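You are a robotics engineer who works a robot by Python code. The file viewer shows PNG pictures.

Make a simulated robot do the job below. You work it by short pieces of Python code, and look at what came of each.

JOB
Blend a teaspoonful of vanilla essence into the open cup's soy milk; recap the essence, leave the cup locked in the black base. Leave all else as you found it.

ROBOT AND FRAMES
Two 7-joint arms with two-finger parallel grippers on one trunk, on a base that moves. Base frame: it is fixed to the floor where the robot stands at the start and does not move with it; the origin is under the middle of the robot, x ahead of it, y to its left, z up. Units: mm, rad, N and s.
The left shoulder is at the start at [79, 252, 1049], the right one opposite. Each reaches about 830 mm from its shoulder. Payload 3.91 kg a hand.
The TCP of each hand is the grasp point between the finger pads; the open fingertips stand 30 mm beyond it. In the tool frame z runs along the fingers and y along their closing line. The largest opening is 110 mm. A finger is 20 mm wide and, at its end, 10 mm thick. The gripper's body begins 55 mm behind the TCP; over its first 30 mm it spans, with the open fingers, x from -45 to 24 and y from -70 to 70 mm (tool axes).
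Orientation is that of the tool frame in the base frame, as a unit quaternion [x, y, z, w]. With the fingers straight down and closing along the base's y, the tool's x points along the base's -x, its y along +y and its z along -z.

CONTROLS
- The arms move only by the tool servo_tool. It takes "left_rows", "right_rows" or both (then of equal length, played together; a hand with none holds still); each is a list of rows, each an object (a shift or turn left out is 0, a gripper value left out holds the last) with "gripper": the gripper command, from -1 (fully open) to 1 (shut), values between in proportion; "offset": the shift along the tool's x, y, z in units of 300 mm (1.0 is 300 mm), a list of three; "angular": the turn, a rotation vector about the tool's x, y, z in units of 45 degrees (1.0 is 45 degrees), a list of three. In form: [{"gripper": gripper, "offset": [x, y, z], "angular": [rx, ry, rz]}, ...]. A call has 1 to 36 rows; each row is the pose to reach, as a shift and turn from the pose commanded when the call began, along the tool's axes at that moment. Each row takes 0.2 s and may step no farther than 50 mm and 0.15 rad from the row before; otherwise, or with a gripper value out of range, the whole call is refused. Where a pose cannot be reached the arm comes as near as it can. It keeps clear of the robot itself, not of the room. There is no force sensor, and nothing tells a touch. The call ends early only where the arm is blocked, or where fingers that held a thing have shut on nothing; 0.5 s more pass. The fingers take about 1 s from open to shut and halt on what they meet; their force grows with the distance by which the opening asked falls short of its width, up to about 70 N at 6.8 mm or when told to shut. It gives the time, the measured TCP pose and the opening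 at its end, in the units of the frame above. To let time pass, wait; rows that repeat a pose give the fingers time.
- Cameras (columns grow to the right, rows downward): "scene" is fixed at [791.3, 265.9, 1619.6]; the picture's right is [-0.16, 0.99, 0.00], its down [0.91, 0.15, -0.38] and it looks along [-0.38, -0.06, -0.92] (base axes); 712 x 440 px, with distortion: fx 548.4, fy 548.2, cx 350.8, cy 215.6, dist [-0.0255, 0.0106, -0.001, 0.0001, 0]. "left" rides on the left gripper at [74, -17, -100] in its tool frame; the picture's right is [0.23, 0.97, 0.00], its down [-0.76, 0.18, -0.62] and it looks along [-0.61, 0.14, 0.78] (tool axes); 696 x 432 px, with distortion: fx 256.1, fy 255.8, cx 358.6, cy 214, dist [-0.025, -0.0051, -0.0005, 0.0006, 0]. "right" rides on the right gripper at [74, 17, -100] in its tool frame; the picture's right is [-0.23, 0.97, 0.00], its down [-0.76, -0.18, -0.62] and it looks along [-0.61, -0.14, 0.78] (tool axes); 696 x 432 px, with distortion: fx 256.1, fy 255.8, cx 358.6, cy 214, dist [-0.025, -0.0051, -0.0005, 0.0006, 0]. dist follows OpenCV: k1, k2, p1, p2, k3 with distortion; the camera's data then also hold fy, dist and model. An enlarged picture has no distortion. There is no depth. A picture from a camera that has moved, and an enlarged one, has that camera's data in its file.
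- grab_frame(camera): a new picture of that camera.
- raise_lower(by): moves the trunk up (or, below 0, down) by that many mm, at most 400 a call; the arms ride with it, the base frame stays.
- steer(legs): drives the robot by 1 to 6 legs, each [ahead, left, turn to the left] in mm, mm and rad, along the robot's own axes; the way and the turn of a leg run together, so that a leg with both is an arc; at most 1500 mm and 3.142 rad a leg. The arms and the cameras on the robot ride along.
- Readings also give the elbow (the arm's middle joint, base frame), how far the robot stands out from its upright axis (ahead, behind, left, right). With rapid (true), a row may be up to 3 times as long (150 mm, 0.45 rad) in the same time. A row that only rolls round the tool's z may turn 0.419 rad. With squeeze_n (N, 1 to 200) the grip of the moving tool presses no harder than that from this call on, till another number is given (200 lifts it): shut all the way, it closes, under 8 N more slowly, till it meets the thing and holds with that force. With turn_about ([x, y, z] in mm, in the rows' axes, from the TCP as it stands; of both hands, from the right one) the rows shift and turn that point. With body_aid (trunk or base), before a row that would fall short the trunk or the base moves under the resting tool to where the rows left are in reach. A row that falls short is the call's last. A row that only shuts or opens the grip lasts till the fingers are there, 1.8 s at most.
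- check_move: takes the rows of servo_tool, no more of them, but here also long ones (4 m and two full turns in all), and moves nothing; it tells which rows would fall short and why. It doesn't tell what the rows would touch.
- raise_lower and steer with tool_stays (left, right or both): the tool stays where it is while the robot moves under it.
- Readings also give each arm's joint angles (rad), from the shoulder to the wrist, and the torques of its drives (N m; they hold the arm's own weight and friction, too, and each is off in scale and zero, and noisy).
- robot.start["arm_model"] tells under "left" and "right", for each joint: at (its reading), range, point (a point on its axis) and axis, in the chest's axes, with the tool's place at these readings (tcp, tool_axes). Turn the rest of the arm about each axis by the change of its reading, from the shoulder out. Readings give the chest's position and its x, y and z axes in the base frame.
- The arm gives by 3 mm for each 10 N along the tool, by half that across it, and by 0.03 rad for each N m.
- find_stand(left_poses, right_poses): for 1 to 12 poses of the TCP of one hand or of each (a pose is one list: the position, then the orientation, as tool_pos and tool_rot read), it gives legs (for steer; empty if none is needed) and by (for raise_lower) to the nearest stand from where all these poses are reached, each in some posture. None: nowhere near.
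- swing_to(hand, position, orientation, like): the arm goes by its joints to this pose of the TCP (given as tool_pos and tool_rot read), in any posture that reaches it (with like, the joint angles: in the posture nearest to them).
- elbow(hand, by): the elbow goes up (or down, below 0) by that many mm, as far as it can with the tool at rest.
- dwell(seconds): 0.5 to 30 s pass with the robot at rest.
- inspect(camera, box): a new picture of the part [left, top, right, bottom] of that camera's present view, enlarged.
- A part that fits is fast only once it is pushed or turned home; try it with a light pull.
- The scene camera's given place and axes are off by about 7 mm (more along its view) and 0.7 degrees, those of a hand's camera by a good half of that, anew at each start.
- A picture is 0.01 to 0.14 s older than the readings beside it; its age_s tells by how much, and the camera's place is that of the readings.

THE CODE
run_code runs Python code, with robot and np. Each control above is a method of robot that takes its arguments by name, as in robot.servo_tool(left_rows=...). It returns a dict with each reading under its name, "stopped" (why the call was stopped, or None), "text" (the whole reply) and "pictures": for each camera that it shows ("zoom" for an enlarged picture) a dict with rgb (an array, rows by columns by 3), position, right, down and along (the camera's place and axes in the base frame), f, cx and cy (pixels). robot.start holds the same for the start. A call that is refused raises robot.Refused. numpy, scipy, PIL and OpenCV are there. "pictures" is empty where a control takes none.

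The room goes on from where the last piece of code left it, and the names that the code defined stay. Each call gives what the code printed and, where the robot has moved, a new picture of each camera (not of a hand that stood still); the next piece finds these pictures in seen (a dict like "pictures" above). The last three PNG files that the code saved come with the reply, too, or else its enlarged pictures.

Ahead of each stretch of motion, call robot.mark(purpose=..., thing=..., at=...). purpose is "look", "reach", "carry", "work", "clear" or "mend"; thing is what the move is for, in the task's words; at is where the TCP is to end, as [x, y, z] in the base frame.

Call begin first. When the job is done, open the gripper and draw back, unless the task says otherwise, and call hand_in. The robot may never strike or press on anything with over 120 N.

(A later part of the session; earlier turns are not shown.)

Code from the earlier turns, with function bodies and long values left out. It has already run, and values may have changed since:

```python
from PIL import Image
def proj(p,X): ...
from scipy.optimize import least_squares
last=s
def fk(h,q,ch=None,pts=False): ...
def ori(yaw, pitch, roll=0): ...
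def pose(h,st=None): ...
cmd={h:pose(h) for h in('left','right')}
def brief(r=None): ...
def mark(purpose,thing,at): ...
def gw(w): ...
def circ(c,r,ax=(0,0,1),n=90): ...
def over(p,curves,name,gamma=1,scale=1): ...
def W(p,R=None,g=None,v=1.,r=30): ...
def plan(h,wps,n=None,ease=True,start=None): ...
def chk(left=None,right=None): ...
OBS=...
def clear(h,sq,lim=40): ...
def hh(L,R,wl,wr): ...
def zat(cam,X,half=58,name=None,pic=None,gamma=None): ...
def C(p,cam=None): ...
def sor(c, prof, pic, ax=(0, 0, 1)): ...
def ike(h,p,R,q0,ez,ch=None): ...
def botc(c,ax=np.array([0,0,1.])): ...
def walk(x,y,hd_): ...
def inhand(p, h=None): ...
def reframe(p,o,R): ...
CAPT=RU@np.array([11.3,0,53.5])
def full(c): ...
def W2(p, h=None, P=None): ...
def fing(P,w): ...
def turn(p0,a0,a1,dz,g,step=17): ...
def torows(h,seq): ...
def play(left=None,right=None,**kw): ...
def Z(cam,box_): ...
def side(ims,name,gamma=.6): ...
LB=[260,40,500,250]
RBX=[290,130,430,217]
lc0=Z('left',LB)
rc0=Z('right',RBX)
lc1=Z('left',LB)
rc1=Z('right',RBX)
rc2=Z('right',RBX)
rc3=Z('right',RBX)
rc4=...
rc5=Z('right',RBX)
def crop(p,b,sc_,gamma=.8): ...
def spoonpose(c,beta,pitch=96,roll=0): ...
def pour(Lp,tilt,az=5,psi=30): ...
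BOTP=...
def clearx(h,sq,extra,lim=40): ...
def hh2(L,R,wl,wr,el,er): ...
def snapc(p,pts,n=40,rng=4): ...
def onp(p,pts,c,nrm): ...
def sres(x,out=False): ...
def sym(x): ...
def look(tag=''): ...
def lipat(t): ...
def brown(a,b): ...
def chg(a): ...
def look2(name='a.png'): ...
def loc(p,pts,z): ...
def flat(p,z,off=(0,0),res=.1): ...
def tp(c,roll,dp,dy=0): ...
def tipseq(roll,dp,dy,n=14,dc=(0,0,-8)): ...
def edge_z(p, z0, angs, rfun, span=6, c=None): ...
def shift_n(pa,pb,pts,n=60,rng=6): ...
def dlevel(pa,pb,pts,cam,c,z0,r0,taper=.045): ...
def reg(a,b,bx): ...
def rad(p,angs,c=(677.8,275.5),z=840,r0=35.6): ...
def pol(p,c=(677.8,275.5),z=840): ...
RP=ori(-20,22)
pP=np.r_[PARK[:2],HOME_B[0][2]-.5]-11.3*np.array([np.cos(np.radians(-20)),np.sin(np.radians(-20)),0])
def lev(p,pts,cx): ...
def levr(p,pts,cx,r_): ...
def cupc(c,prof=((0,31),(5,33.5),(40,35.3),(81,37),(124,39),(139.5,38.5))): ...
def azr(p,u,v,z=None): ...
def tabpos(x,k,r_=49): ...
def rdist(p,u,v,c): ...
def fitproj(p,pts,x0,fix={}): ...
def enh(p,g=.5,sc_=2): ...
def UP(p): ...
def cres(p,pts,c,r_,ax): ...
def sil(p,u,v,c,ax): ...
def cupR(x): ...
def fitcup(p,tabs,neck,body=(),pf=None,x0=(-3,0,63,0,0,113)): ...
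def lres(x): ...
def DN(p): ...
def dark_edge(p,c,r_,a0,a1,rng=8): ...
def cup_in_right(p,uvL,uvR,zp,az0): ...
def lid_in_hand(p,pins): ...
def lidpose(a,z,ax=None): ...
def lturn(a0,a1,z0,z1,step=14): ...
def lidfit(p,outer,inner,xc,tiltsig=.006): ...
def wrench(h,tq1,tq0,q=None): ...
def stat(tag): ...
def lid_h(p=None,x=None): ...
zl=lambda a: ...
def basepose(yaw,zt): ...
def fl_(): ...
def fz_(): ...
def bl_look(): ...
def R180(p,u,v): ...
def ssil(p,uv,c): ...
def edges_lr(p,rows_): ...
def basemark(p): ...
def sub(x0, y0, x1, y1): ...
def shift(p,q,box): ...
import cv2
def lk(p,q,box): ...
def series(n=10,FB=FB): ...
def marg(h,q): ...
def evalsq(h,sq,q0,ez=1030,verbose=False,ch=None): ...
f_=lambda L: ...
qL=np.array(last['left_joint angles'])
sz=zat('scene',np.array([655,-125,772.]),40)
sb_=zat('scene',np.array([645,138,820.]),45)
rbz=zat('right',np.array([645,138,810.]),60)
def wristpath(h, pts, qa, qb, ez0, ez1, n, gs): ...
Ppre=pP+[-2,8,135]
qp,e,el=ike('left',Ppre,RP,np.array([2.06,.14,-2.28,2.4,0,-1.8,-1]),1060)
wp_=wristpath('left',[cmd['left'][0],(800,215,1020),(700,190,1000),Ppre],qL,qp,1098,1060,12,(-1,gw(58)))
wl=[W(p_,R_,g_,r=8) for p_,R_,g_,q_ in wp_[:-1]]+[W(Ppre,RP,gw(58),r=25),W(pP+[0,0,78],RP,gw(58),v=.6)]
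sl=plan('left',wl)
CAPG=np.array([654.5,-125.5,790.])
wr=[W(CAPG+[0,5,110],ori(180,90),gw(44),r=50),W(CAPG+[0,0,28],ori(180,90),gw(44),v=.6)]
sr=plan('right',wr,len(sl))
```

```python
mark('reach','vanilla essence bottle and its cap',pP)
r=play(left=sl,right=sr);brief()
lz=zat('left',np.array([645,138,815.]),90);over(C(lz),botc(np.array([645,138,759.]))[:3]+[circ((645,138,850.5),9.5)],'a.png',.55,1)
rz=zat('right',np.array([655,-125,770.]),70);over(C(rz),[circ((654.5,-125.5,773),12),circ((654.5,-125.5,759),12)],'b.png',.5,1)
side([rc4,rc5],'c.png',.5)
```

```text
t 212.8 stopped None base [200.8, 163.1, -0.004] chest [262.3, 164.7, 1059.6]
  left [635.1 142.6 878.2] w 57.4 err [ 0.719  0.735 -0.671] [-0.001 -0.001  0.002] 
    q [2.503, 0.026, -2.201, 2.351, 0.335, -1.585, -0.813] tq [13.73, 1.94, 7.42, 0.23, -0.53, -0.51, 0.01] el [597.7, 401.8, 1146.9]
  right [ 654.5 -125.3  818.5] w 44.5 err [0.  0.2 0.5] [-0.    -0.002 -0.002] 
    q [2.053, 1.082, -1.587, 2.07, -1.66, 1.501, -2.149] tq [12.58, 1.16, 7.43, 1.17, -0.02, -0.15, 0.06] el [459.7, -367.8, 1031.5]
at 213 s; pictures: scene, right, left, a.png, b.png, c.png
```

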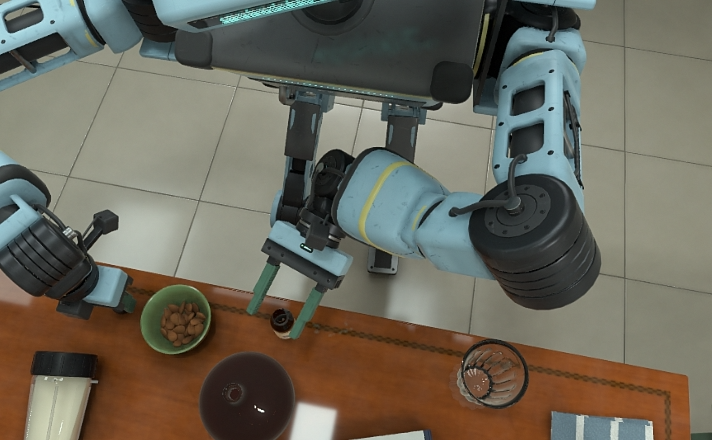

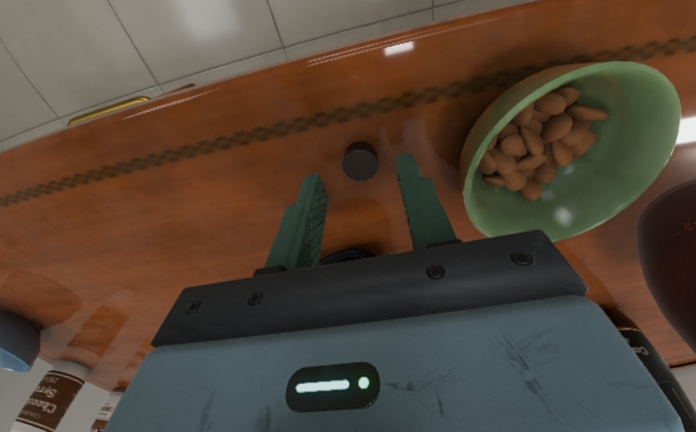

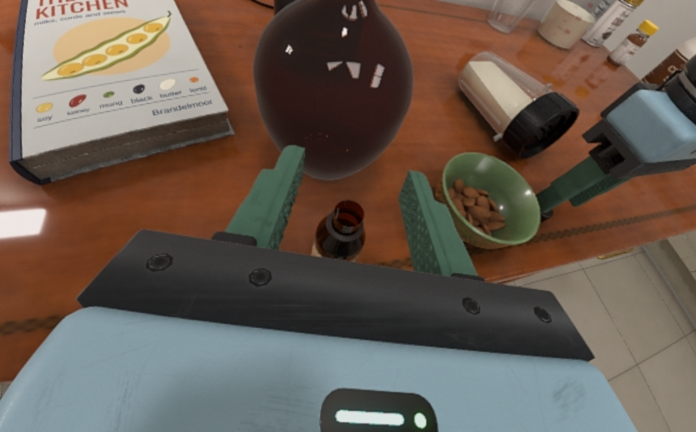

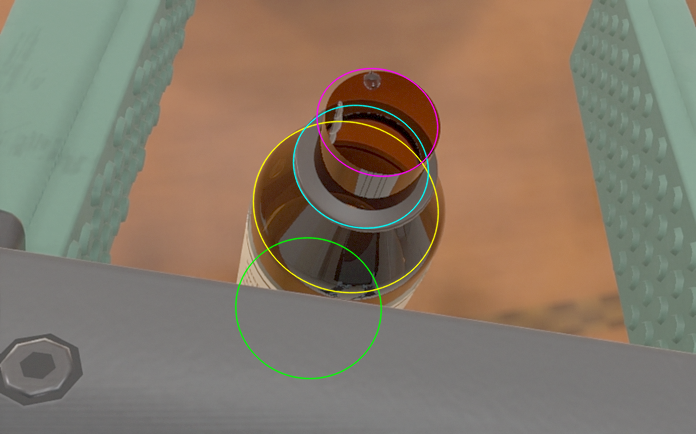

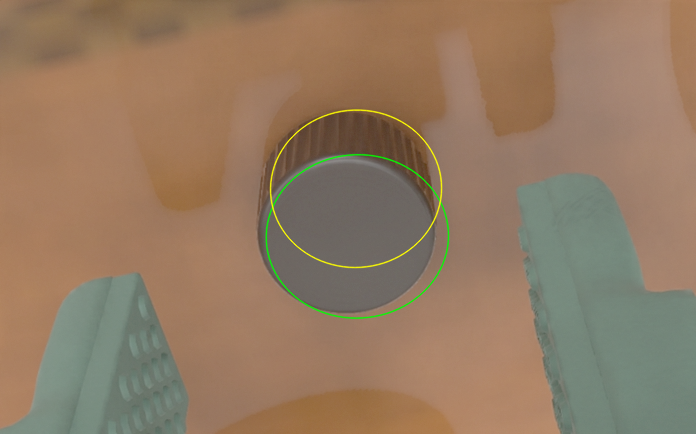

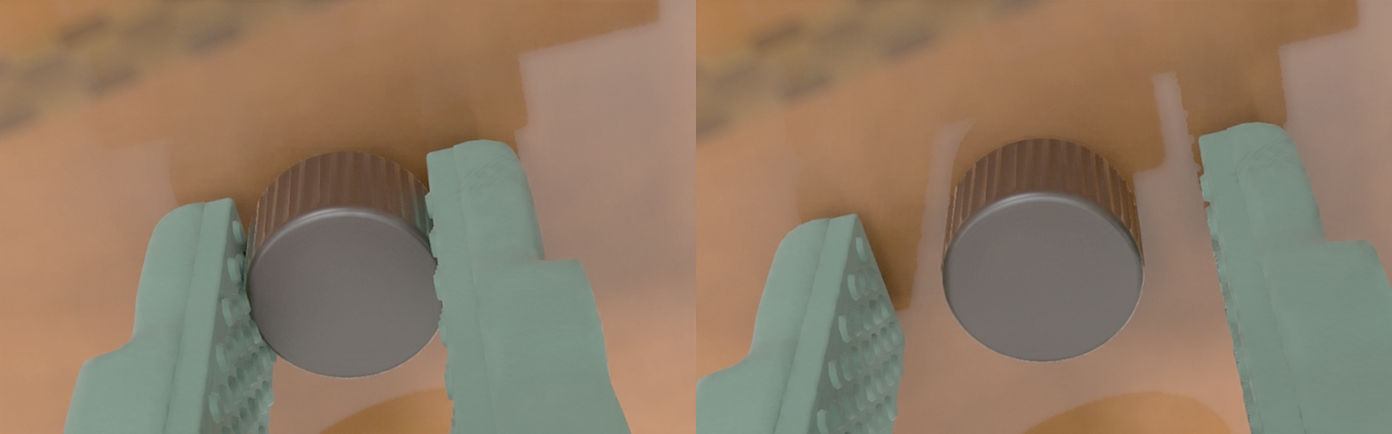

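```python
def fitc(obs,c0,r=None,ax=np.array([0,0,1.]),z=None):
    # obs: list of (pic, pts); circle with axis ax
    def un(x):
        c=np.r_[x[:2],x[2] if z is None else z];return c,(x[3] if r is None else r)
    def f(x):
        c,rr=un(x);o=[]
        for p,pts in obs:
            for u,v_ in pts:
                d=p['along']+p['right']*(u-p['cx'])/p['f']+p['down']*(v_-p['cy'])/p['f'];t=((c-p['position'])@ax)/(d@ax);o.append(np.linalg.norm(p['position']+t*d-c)-rr)
        return np.array(o)
    o=least_squares(f,np.r_[c0,r or 12.]);return (*un(o.x),np.abs(o.fun).max())
pz=[(258,236),(346,155),(435,230),(347,313),(280,181),(410,177),(410,289),(283,288)]
p4=[(246,292),(345,207),(345,377),(275,230),(275,352),(415,352),(410,228)]
p5=[(943-696,280),(1043-696,193),(1143-696,272),(1043-696,361),(972-696,217),(1112-696,214),(1113-696,337),(972-696,336)]
print('rz',fitc([(C(rz),pz)],[654,-126,771],11.8))
print('rc5',fitc([(C(rc5),p5)],[654,-126,771],11.8))
print('both',fitc([(C(rc5),p5),(C(rz),pz)],[654,-126,771]))
print('inhand4',fitc([(inhand(rc4),p4)],[0,0,19],11.8),'inhand5',fitc([(inhand(rc5),p5)],[0,0,19],11.8),'now',fitc([(inhand(rz),pz)],[0,0,48],11.8))
```

```text
rz (array([ 654.952, -126.957,  770.803]), 11.8, np.float64(0.121323318809333))
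rc5 (array([ 655.161, -126.852,  772.217]), 11.8, np.float64(0.16636419835961647))
both (array([ 652.956, -126.239,  775.371]), np.float64(11.480061656842496), np.float64(0.4501319478477921))
inhand4 (array([-1.735, -0.615, 20.633]), 11.8, np.float64(0.13384067471244165)) inhand5 (array([-0.862, -0.138, 22.449]), 11.8, np.float64(0.16131560557898794)) now (array([-1.014,  0.521, 46.794]), 11.8, np.float64(0.12962172151235762))
at 213 s; pictures: none, as the robot has not moved
```

```python
CAPG=np.array([655.1,-124.5,791.3]);R180=ori(180,90)
mark('reach','vanilla essence bottle and its cap',pP)
sl=plan('left',[W(pP,RP,v=.5)]);sr=plan('right',[W(CAPG,R180)],len(sl))
r=play(left=sl+[(pP,RP,1)],right=sr+[(CAPG,R180,1)]);brief()
lg=Z('left',LB);rg_=Z('right',RBX)
side([lc0,lg],'a.png',.5);side([rc4,rg_],'b.png',.5);side([lc1,rc0],'c.png',.5)
```

```text
t 215.5 stopped None base [200.8, 163.1, -0.004] chest [262.2, 166.4, 1061.0]
  left [633.1 143.4 802.2] w 33.0 err [-1.281  1.535  1.329] [-0.001 -0.002  0.002] 
    q [2.323, -0.061, -2.363, 2.232, 0.175, -1.632, -0.733] tq [13.88, 1.66, 6.51, 1.2, -0.55, -0.4, 0.01] el [608.7, 373.6, 1083.8]
  right [ 654.8 -125.6  791. ] w 22.2 err [-0.3 -1.1 -0.3] [-0.    -0.002 -0.004] 
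    q [2.002, 1.072, -1.611, 2.053, -1.712, 1.452, -2.147] tq [12.87, 1.27, 7.74, 1.51, -0.02, -0.12, 0.04] el [465.4, -362.1, 1020.0]
at 216 s; pictures: scene, right, left, a.png, b.png, c.png
```

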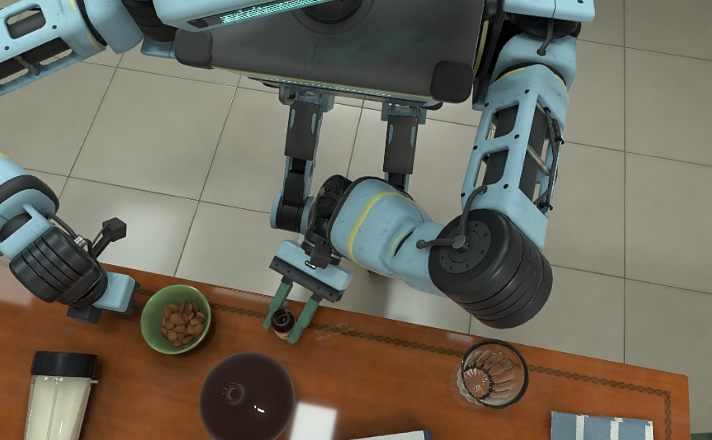

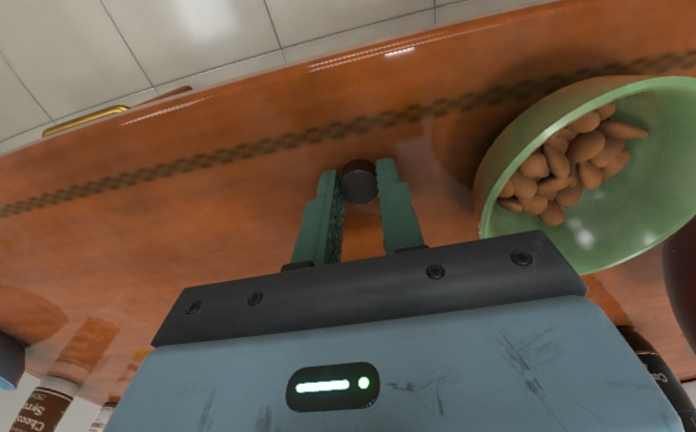

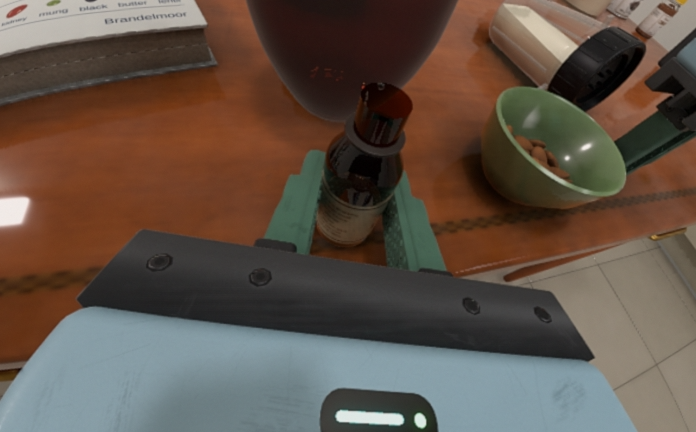

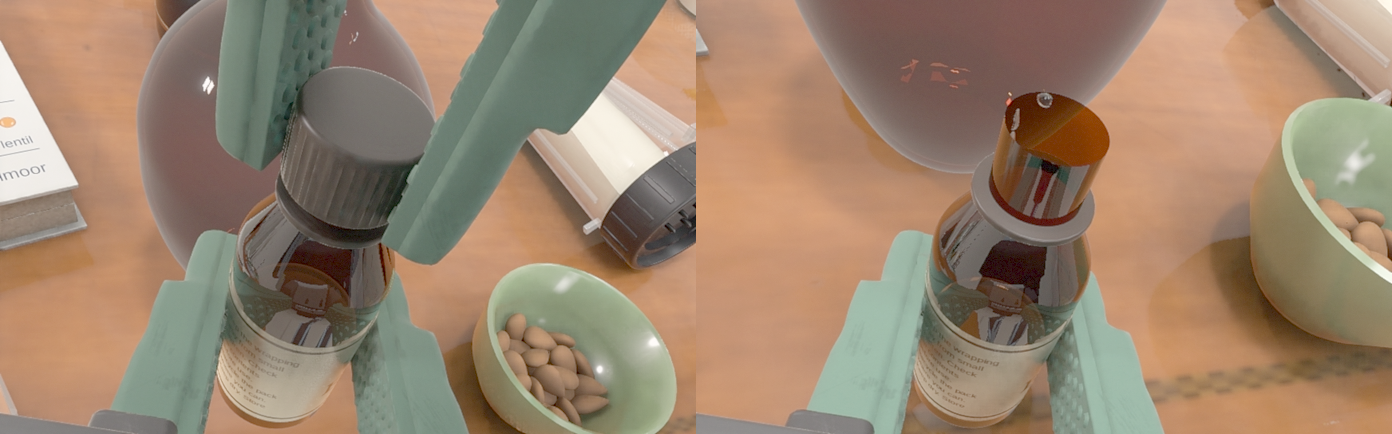

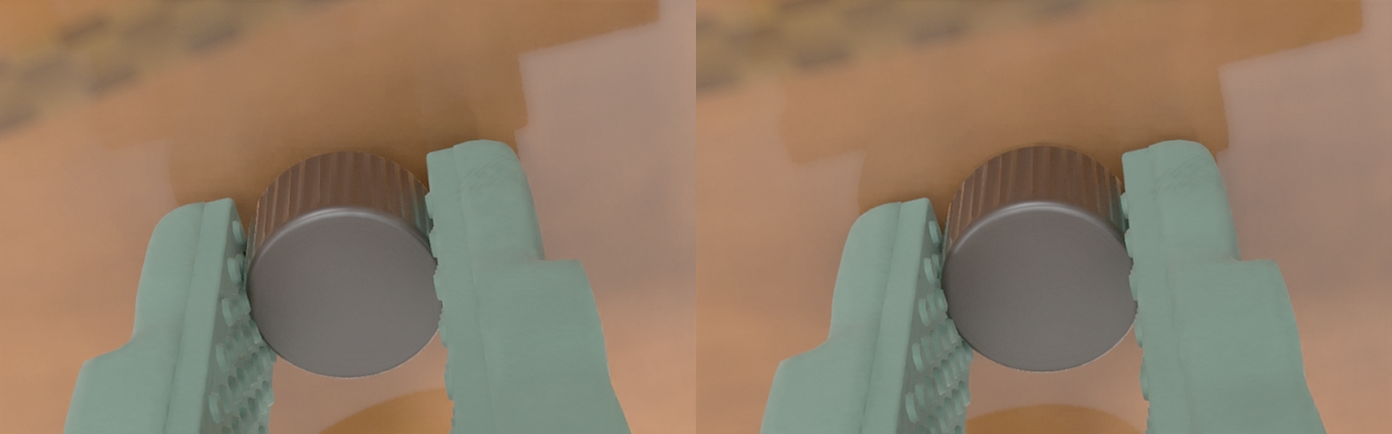

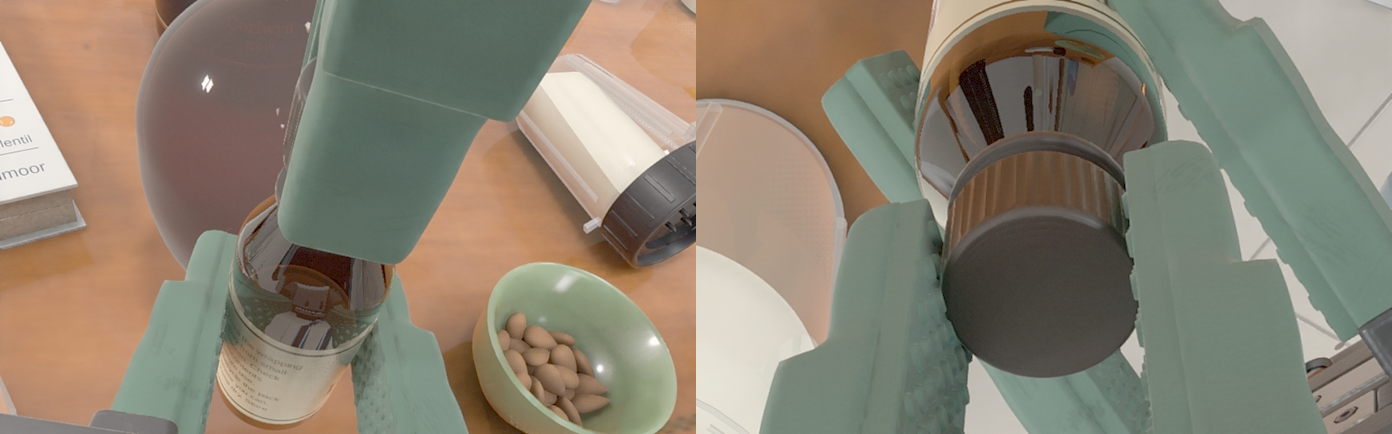

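```python
bo=OBS.pop('bottle')
UC=(np.array([638.,160.,885.]),RP);TOP=UC[0]+RP@CAPT;PT=TOP+[0,0,19.5]
A0=256
wl=[W(pP+[0,0,30],v=.5,r=20),W(UC[0],v=.5)]
wr=[W(CAPG+[0,0,110],ori(190,90),r=60),W(PT+[0,-70,48],ori(A0-12,90),r=50),W(PT+[0,0,40],ori(A0,90),r=15,v=.7),W(PT+[0,0,19],v=.35)]
sr=plan('right',wr);sl=plan('left',wl,10);sl+=[sl[-1]]*(len(sr)-len(sl))
CAPX=np.vstack([circ((0,0,z),12,n=12) for z in (20,34)]);BOTO=BOTP[(BOTP@RP.T)[:,2]<51]
print(PT,[hh2(a,b,33,22,BOTO,CAPX) for a,b in zip(sl,sr)])
chk(left=sl,right=sr+turn(PT,A0,-62,0,1))
```

```text
[648.619 156.135 958.   ] [178, 183, 188, 181, 165, 145, 126, 106, 88, 70, 55, 40, 32, 20, 14]
left 15 rows: every row is in reach | clear {'vase': 27, 'table': 27}
right 35 rows: every row is in reach | clear {'almond': 26, 'table': 24, 'cup2': 31}
at 218 s; pictures: scene
```

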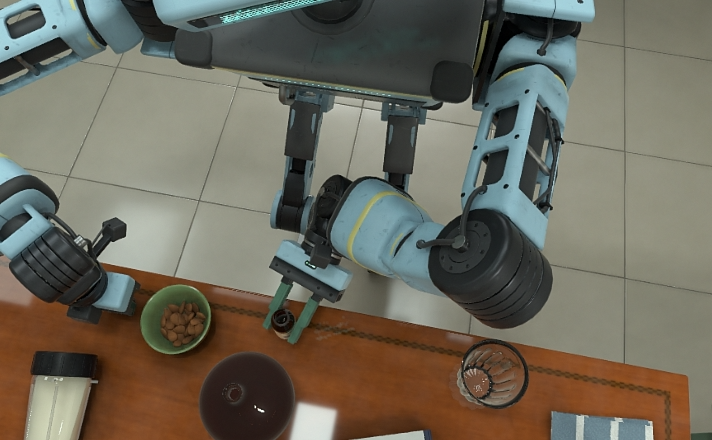

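```python
mark('carry','cap of the vanilla essence',PT)
r=play(left=sl,right=sr);brief()
lg=Z('left',[280,10,500,180]);rg_=Z('right',RBX)
side([lg,rg_],'a.png',.5);side([rc3,rc2],'b.png',.5)
sg=zat('scene',TOP,45);over(C(sg),[circ(TOP+[0,0,-3.5],9.5),circ(TOP+[0,0,19],12)],'c.png',.5)
```

```text
t 221.4 stopped None base [200.8, 163.1, -0.004] chest [262.2, 165.9, 1057.8]
  left [637.5 161.2 885.4] w 33.0 err [-0.5  1.2  0.4] [-0.001 -0.002  0.002] 
    q [2.545, 0.077, -2.224, 2.398, 0.323, -1.562, -0.805] tq [13.93, 2.54, 6.8, 0.05, -0.64, -0.52, 0.0] el [595.2, 417.7, 1157.2]
  right [648.3 155.  976.4] w 22.2 err [-0.319 -1.135 -0.6  ] [-0.003 -0.002  0.003] 
    q [2.325, 0.264, -1.412, 1.751, -1.367, 1.742, -2.953] tq [16.47, 1.06, 8.18, -0.57, -0.02, -0.06, 0.06] el [600.4, -144.2, 1110.0]
at 223 s; pictures: scene, right, left, a.png, b.png, c.png
```

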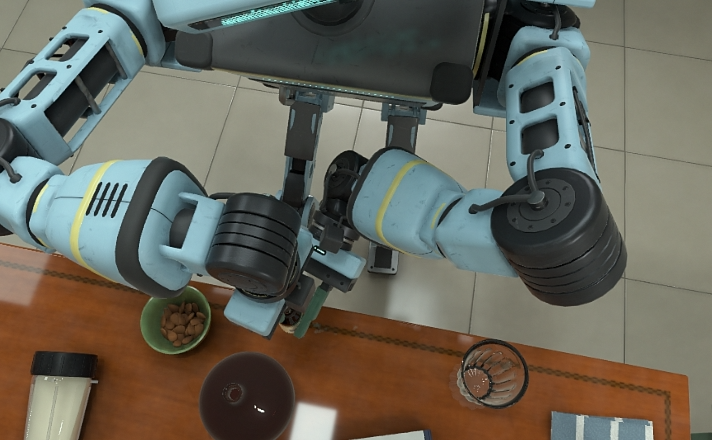

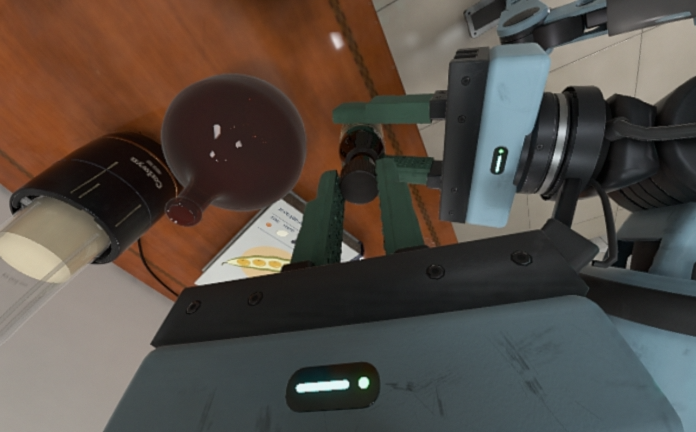

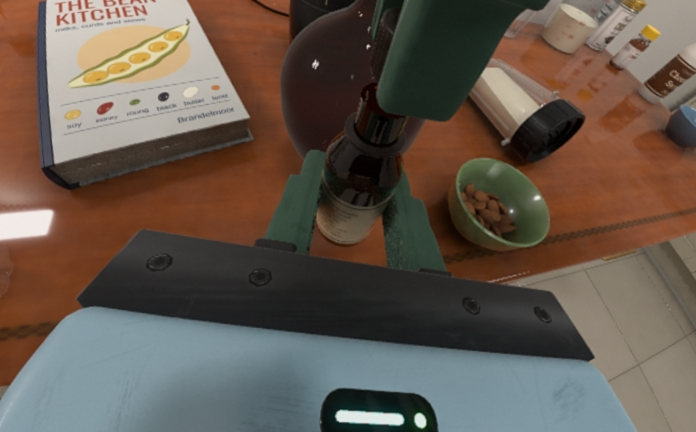

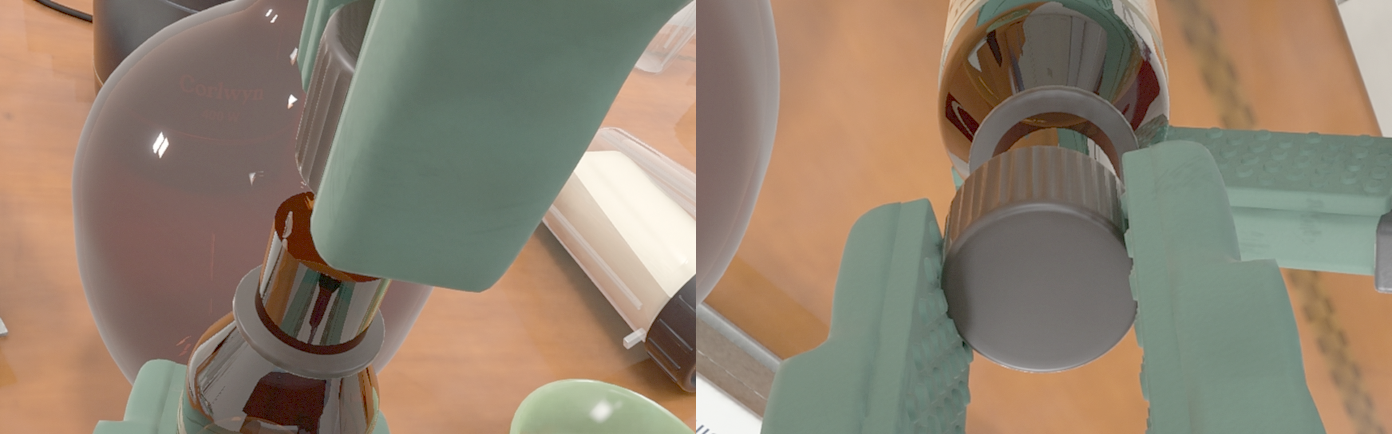

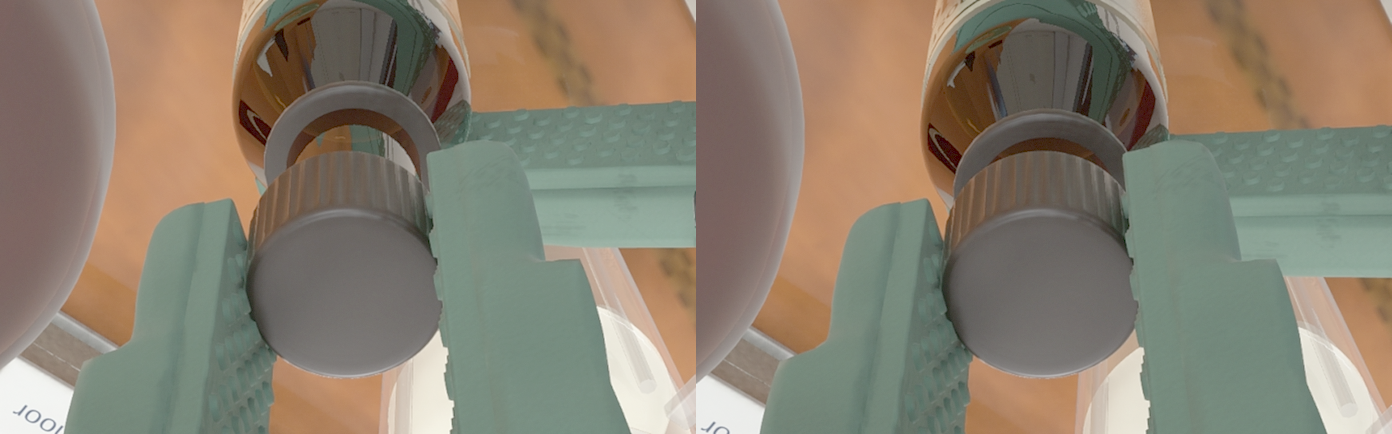

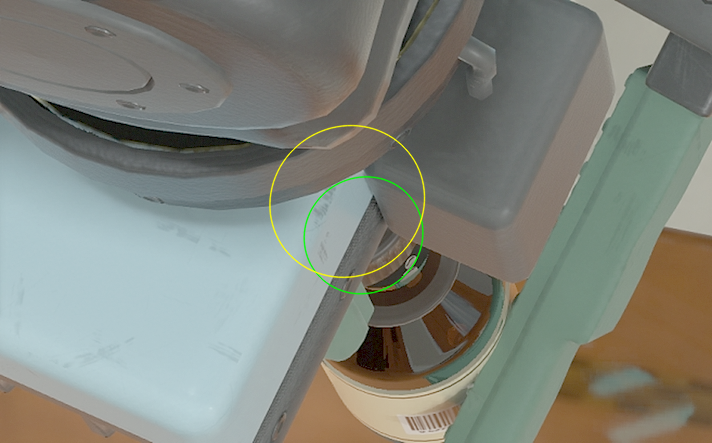

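```python
def edgefit(p,c0,r,angs,ax=np.array([0,0,1.]),fixz=False,sign=0,win=6):
    # refine a circle (tool/world frame of p) on image edges
    im=cv2.GaussianBlur((255*(p['rgb']/255.)**.5).astype(np.float32),(0,0),.8);c=np.array(c0,float)
    from scipy.ndimage import map_coordinates as mc
    for it in range(3):
        pts=[]
        for a in np.radians(angs):
            d=np.array([np.cos(a),np.sin(a),0]);u0=np.array(proj(p,c+r*d));u1=np.array(proj(p,c+(r+.5)*d));n=(u1-u0)/np.linalg.norm(u1-u0)
            s_=np.arange(-win,win+.01,.25);X=u0+s_[:,None]*n
            g_=np.linalg.norm(np.gradient(np.array([mc(im[...,k],[X[:,1],X[:,0]],order=1) for k in range(3)]),axis=1),axis=0)
            pts.append(X[g_.argmax()])
        c,_,e=fitc([(p,pts)],c,r,ax,c[2] if fixz else None)
    return c,e
ring={'rc0':(rc0,[(952-696,190),(975-696,152),(1040-696,131),(1100-696,150),(1121-696,172)]),
'rc2':(rc2,[(954-696,188),(978-696,135),(1042-696,110),(1105-696,130),(1124-696,152)]),
'rc3':(rc3,[(264,160),(287,108),(350,82),(415,106),(438,146)]),
'now':(rg_,[(969-696,160),(990-696,112),(1052-696,86),(1115-696,110),(1138-696,148)])}
tiles=[]
for k,(p,pts) in ring.items():
    ih=inhand(p);z={'rc0':37.5,'rc2':43.5,'rc3':51.5,'now':56.}[k]
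    c,_,e=fitc([(ih,pts)],[0,0,z],12,z=z);c1,e1=edgefit(ih,c,12,np.arange(-60,71,10),fixz=True,win=3);c2,e2=edgefit(ih,c,12,np.arange(-60,71,10),win=3)
    print(k,p['position'],c1,round(e1,2),'free',c2,round(e2,2))
    over(ih,[circ(c1,12)],'t.png',.5);tiles.append(np.array(Image.open('t.png'))[40:400,200:500])
cc_,e=edgefit(inhand(rg_),[-1.2,-.6,20.8],11.8,np.arange(120,241,10),win=4);print('cap',cc_,e, edgefit(inhand(rg_),[-1.2,-.6,20.8],11.8,np.arange(120,241,10),fixz=True,win=4),edgefit(inhand(rc0),[-1.7,-.6,20.8],11.8,np.arange(120,241,10),fixz=True,win=4))
Image.fromarray(np.hstack(tiles)).save('a.png')
```

```text
rc0 [ 691.4   90.  1067.9] [-0.886 -0.184 37.5  ] 0.28 free [-2.304 -0.614 40.634] 0.2
rc2 [ 610.3   90.6 1074.5] [-0.717  0.25  43.5  ] 0.17 free [ 2.547  1.108 35.285] 0.36
rc3 [ 609.9   89.9 1081.8] [-0.687  0.721 51.5  ] 0.52 free [ 2.731  1.641 42.747] 0.34
now [ 614.6   87.1 1075.8] [-3.378  0.922 56.   ] 0.08 free [-1.589  1.355 51.385] 0.43
cap [ 0.069 -0.075 19.311] 0.3811270892357328 (array([-1.007, -0.304, 20.8  ]), np.float64(0.2900199251301956)) (array([-2.033, -0.515, 20.8  ]), np.float64(0.22364628331593295))
at 223 s; pictures: t.png, a.png
```

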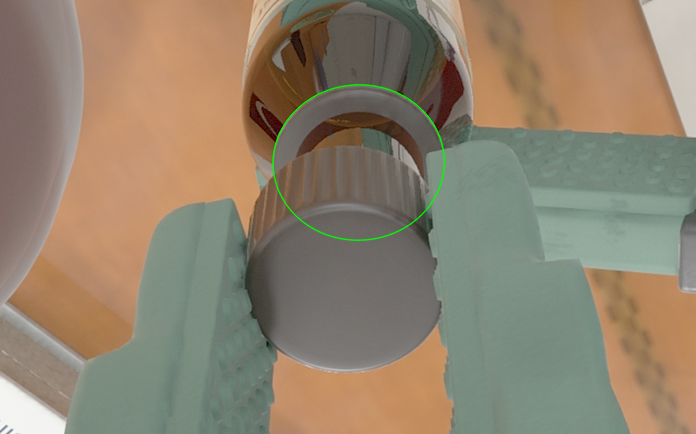

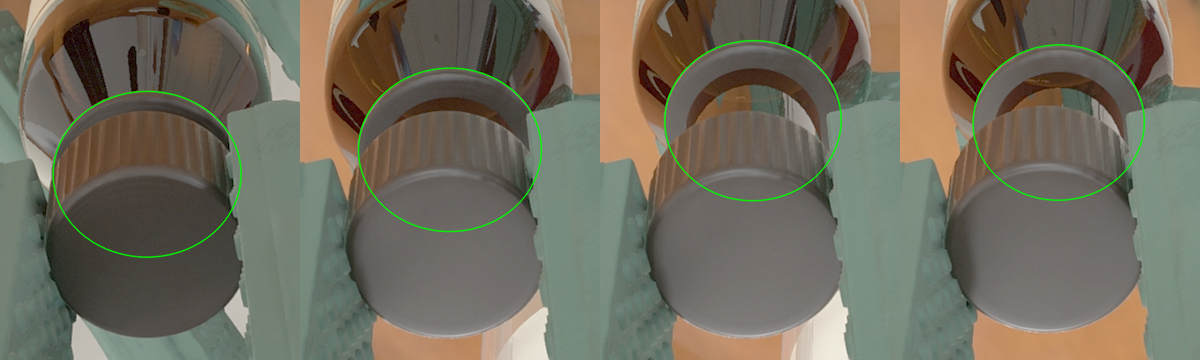

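```python
axL=RP.T@[0,0,1.]
def unwrap(p,name=None,hs=(-25,25),ws=(-20,20),k=14):
    # resample the left picture on the upright plane through the bottle's axis, facing the camera
    ih=inhand(p);d=CAPT-ih['position'];d-=axL*(d@axL);d/=np.linalg.norm(d);e=np.cross(d,axL)
    H,Wd=np.meshgrid(np.arange(hs[1],hs[0],-1/k),np.arange(ws[0],ws[1],1/k),indexing='ij')
    X=CAPT+H[...,None]*axL+Wd[...,None]*e;uv=np.array(proj(ih,X.reshape(-1,3))).reshape(*H.shape,2).astype(np.float32)
    im=cv2.remap((255*(p['rgb']/255.)**.45).astype(np.uint8),uv[...,0],uv[...,1],cv2.INTER_CUBIC)
    for w in range(ws[0],ws[1],1):
        for h in range(hs[0],hs[1],5): cv2.circle(im,(int((w-ws[0])*k),int((hs[1]-h)*k)),2 if w%5==0 else 1,(0,255,0) if (w and h) else (255,0,0),-1)
    return im
Image.fromarray(np.hstack([unwrap(lc0,hs=(-30,25)),unwrap(lg,hs=(-30,25))])).save('a.png')
ih=inhand(lg);d=CAPT-ih['position'];d-=axL*(d@axL);print(np.linalg.norm(d));d/=np.linalg.norm(d);print(RP@d,RP@np.cross(d,axL),ori(A0,90))
```

```text
77.16585489879307
[ 0.857 -0.515  0.   ] [-0.515 -0.857  0.   ] [[-0.242 -0.97  -0.   ]
 [-0.97   0.242 -0.   ]
 [ 0.     0.    -1.   ]]
at 223 s; pictures: a.png
```

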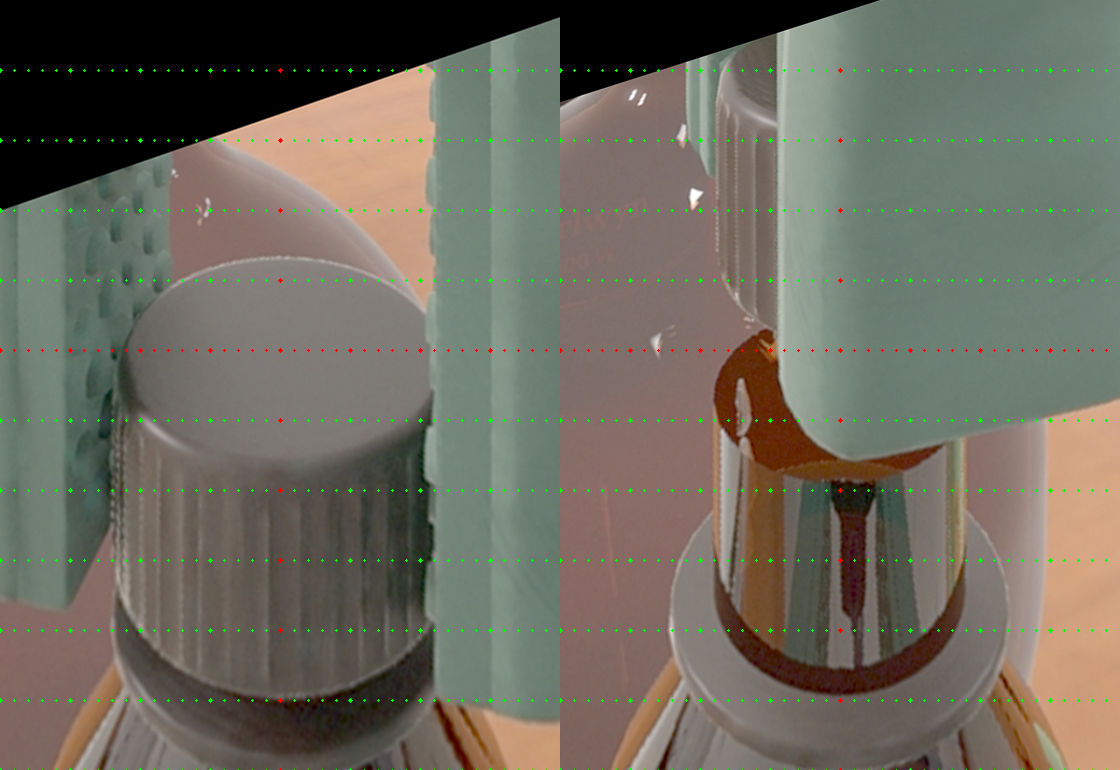

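```python
ECC=np.array([.9,.15,0])
CC=PT+[0,3.5,-.5]+ori(A0,90)@ECC   # cap axis, at the TCP height for a tight cap
def cappose(a,dz): R_=ori(a,90);return (CC+[0,0,dz]-R_@ECC,R_,1)
TR0=np.array(last['right_joint torques']);TL0=np.array(last['left_joint torques'])
mark('carry','cap of the vanilla essence',CC)
r=play(right=[cappose(A0,z) for z in (15,10,6,3.5)]);brief()
def capstate(n='a.png'):
    lg=Z('left',LB);rg_=Z('right',RBX)
    print('dzTCP',round(pose('right')[0][2]-pose('left')[0][2],1),'wrenchR',wrench('right',last['right_joint torques'],TR0).round(2),'wrenchL',wrench('left',last['left_joint torques'],TL0).round(2),'J7',last['right_joint torques'][6],last['right_joint angles'][6])
    Image.fromarray(np.hstack([unwrap(lc0,hs=(-30,15)),unwrap(lg,hs=(-30,15))])).save(n);return lg,rg_
lg,rg_=capstate();side([rc1,rg_],'b.png',.5);side([lc1,lg],'c.png',.5)
```

```text
t 223.9 stopped None base [200.8, 163.1, -0.004] chest [262.2, 165.9, 1057.8]
  left [637.5 161.1 885.4] w 33.0 err [-0.5  1.1  0.4] [-0.003 -0.002  0.001] 
    q [2.545, 0.079, -2.224, 2.398, 0.323, -1.562, -0.805] tq [13.56, 2.85, 6.27, 0.21, -0.58, -0.51, 0.03] el [593.5, 419.2, 1160.4]
  right [648.2 158.6 960.5] w 22.2 err [-0.419 -1.035 -0.5  ] [-0.    -0.003  0.001] 
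    q [2.299, 0.258, -1.429, 1.761, -1.396, 1.717, -2.946] tq [16.4, 1.03, 7.81, -0.71, -0.11, 0.0, 0.08] el [604.3, -142.0, 1101.9]
dzTCP 75.1 wrenchR [ 0.66  0.52 -0.56 -0.17  0.04 -0.02] wrenchL [ 0.25  1.76 -1.28 -0.2  -0.14 -0.26] J7 0.08 -2.946
at 224 s; pictures: scene, right, a.png, b.png, c.png
```

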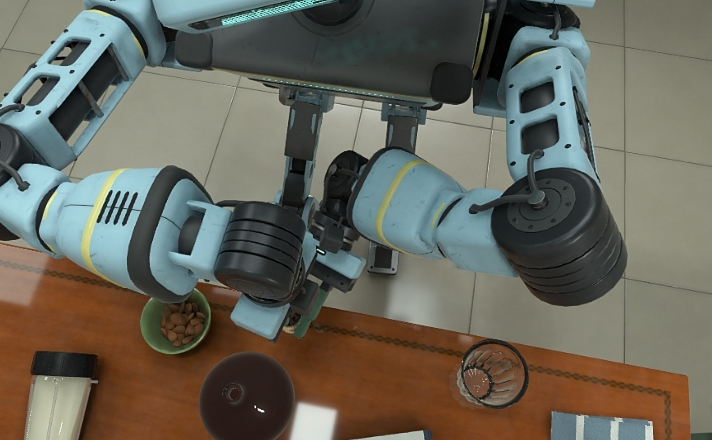

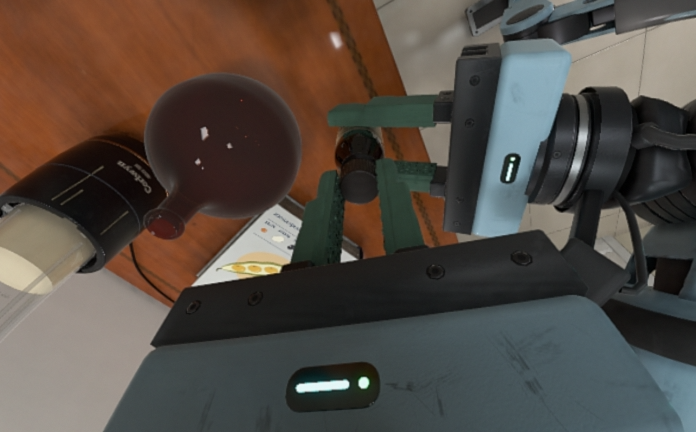

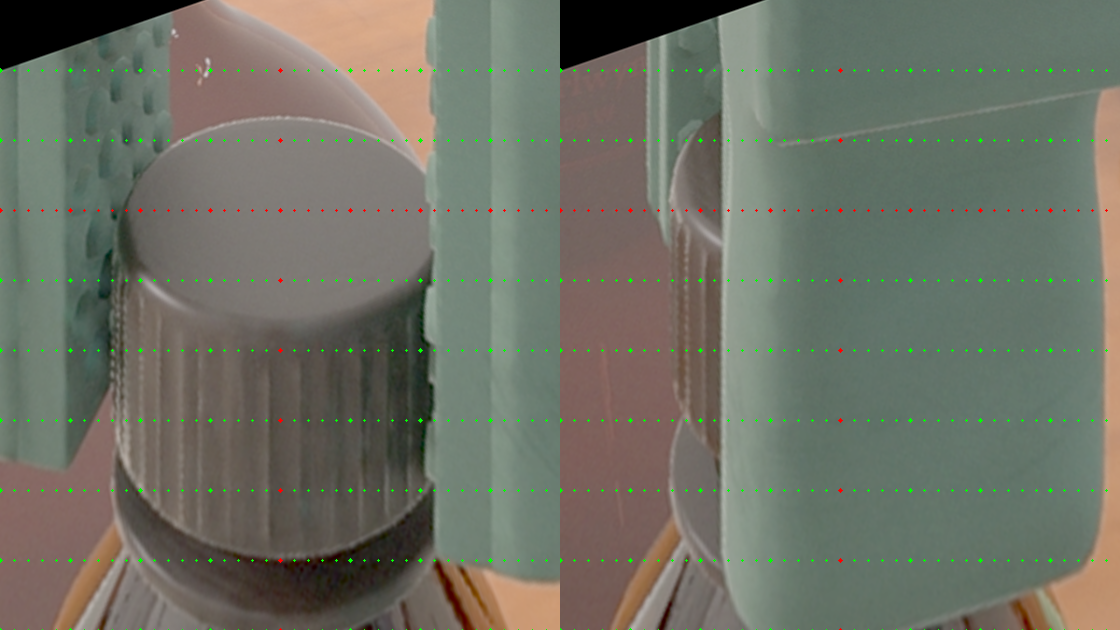

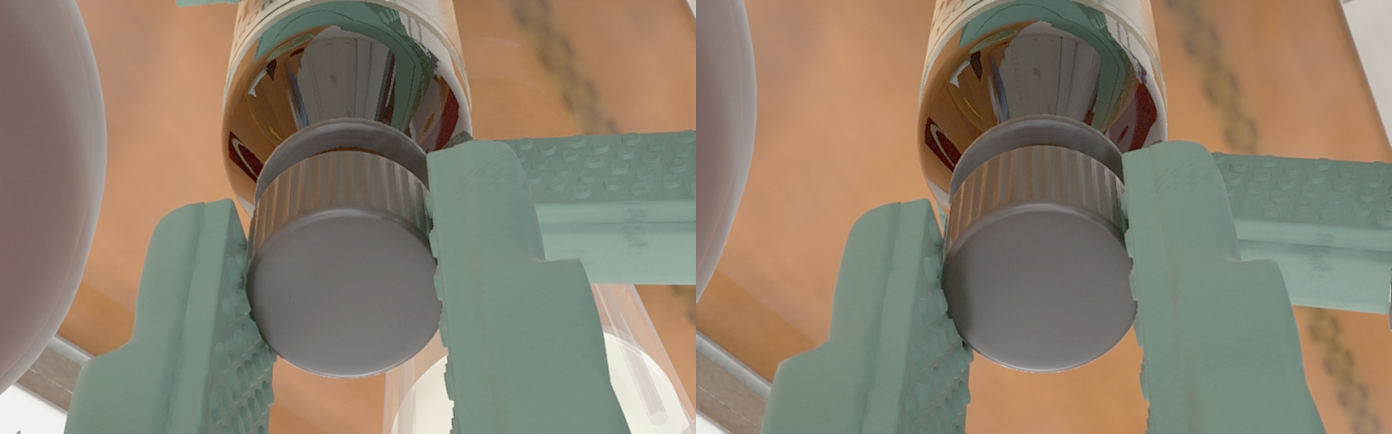

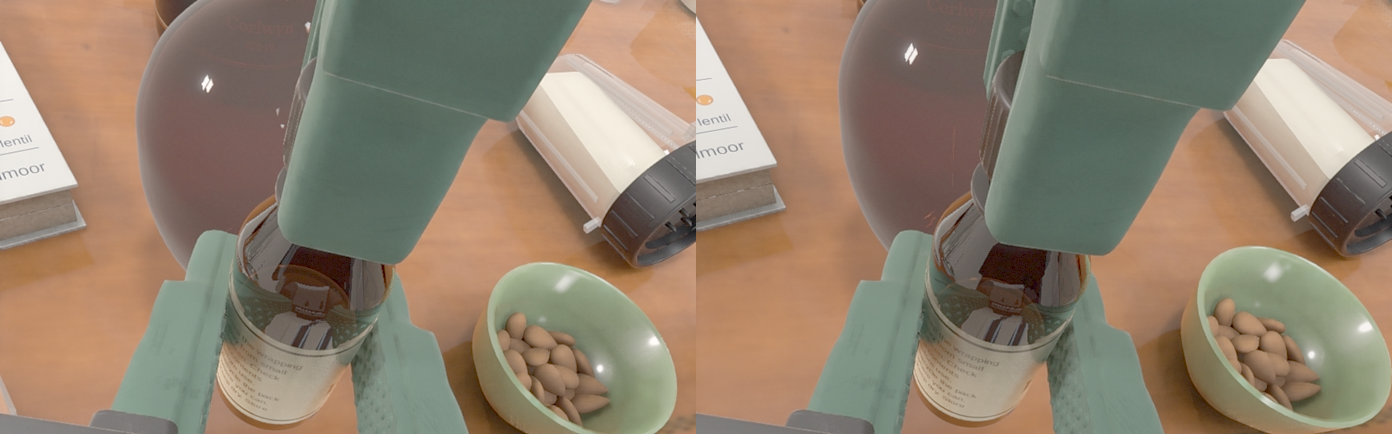

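```python
def capturn(a0,a1,z0,z1,step=17):
    n=int(np.ceil(abs(a1-a0)/step))+1;w=np.ones(n);w[0]=w[-1]=.5;t=np.cumsum(w)/w.sum()
    return [cappose(a0+(a1-a0)*x,z0+(z1-z0)*x) for x in t]
sq=[cappose(A0,1.)]+capturn(A0,150,1.,-.5)
try: chk(right=sq)
except Exception as e: print(e)
mark('work','cap of the vanilla essence',CC)
try:
    r=play(right=sq)
except robot.Refused as e:
    print('refused',e)
brief();lg,rg_=capstate();side([rc0,rg_],'b.png',.5);side([lc0,lg],'c.png',.5)
```

```text
right 9 rows: every row is in reach | clear {}
t 228.3 stopped None base [200.8, 163.1, -0.004] chest [262.3, 164.7, 1059.2]
  left [637.5 161.4 884. ] w 33.0 err [-0.5  1.4 -1. ] [-0.003 -0.002  0.001] 
    q [2.541, 0.077, -2.227, 2.396, 0.319, -1.56, -0.803] tq [15.7, 2.63, 8.54, 0.07, -1.08, -0.78, -0.06] el [593.7, 420.1, 1158.8]
  right [648.3 158.5 958.9] w 22.2 err [-0.66   0.282  1.9  ] [-0.006  0.002 -0.   ] 
    q [2.4, 0.267, -1.557, 1.758, -1.314, 1.609, -1.122] tq [14.73, 1.02, 6.47, -0.78, -0.28, -0.36, 0.12] el [597.1, -144.9, 1132.0]
dzTCP 74.9 wrenchR [ 1.82  0.71 -5.41  0.14  0.07 -0.06] wrenchL [-0.87 -0.99  6.76  0.32  0.59  0.08] J7 0.12 -1.122
at 229 s; pictures: scene, right, a.png, b.png, c.png
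```

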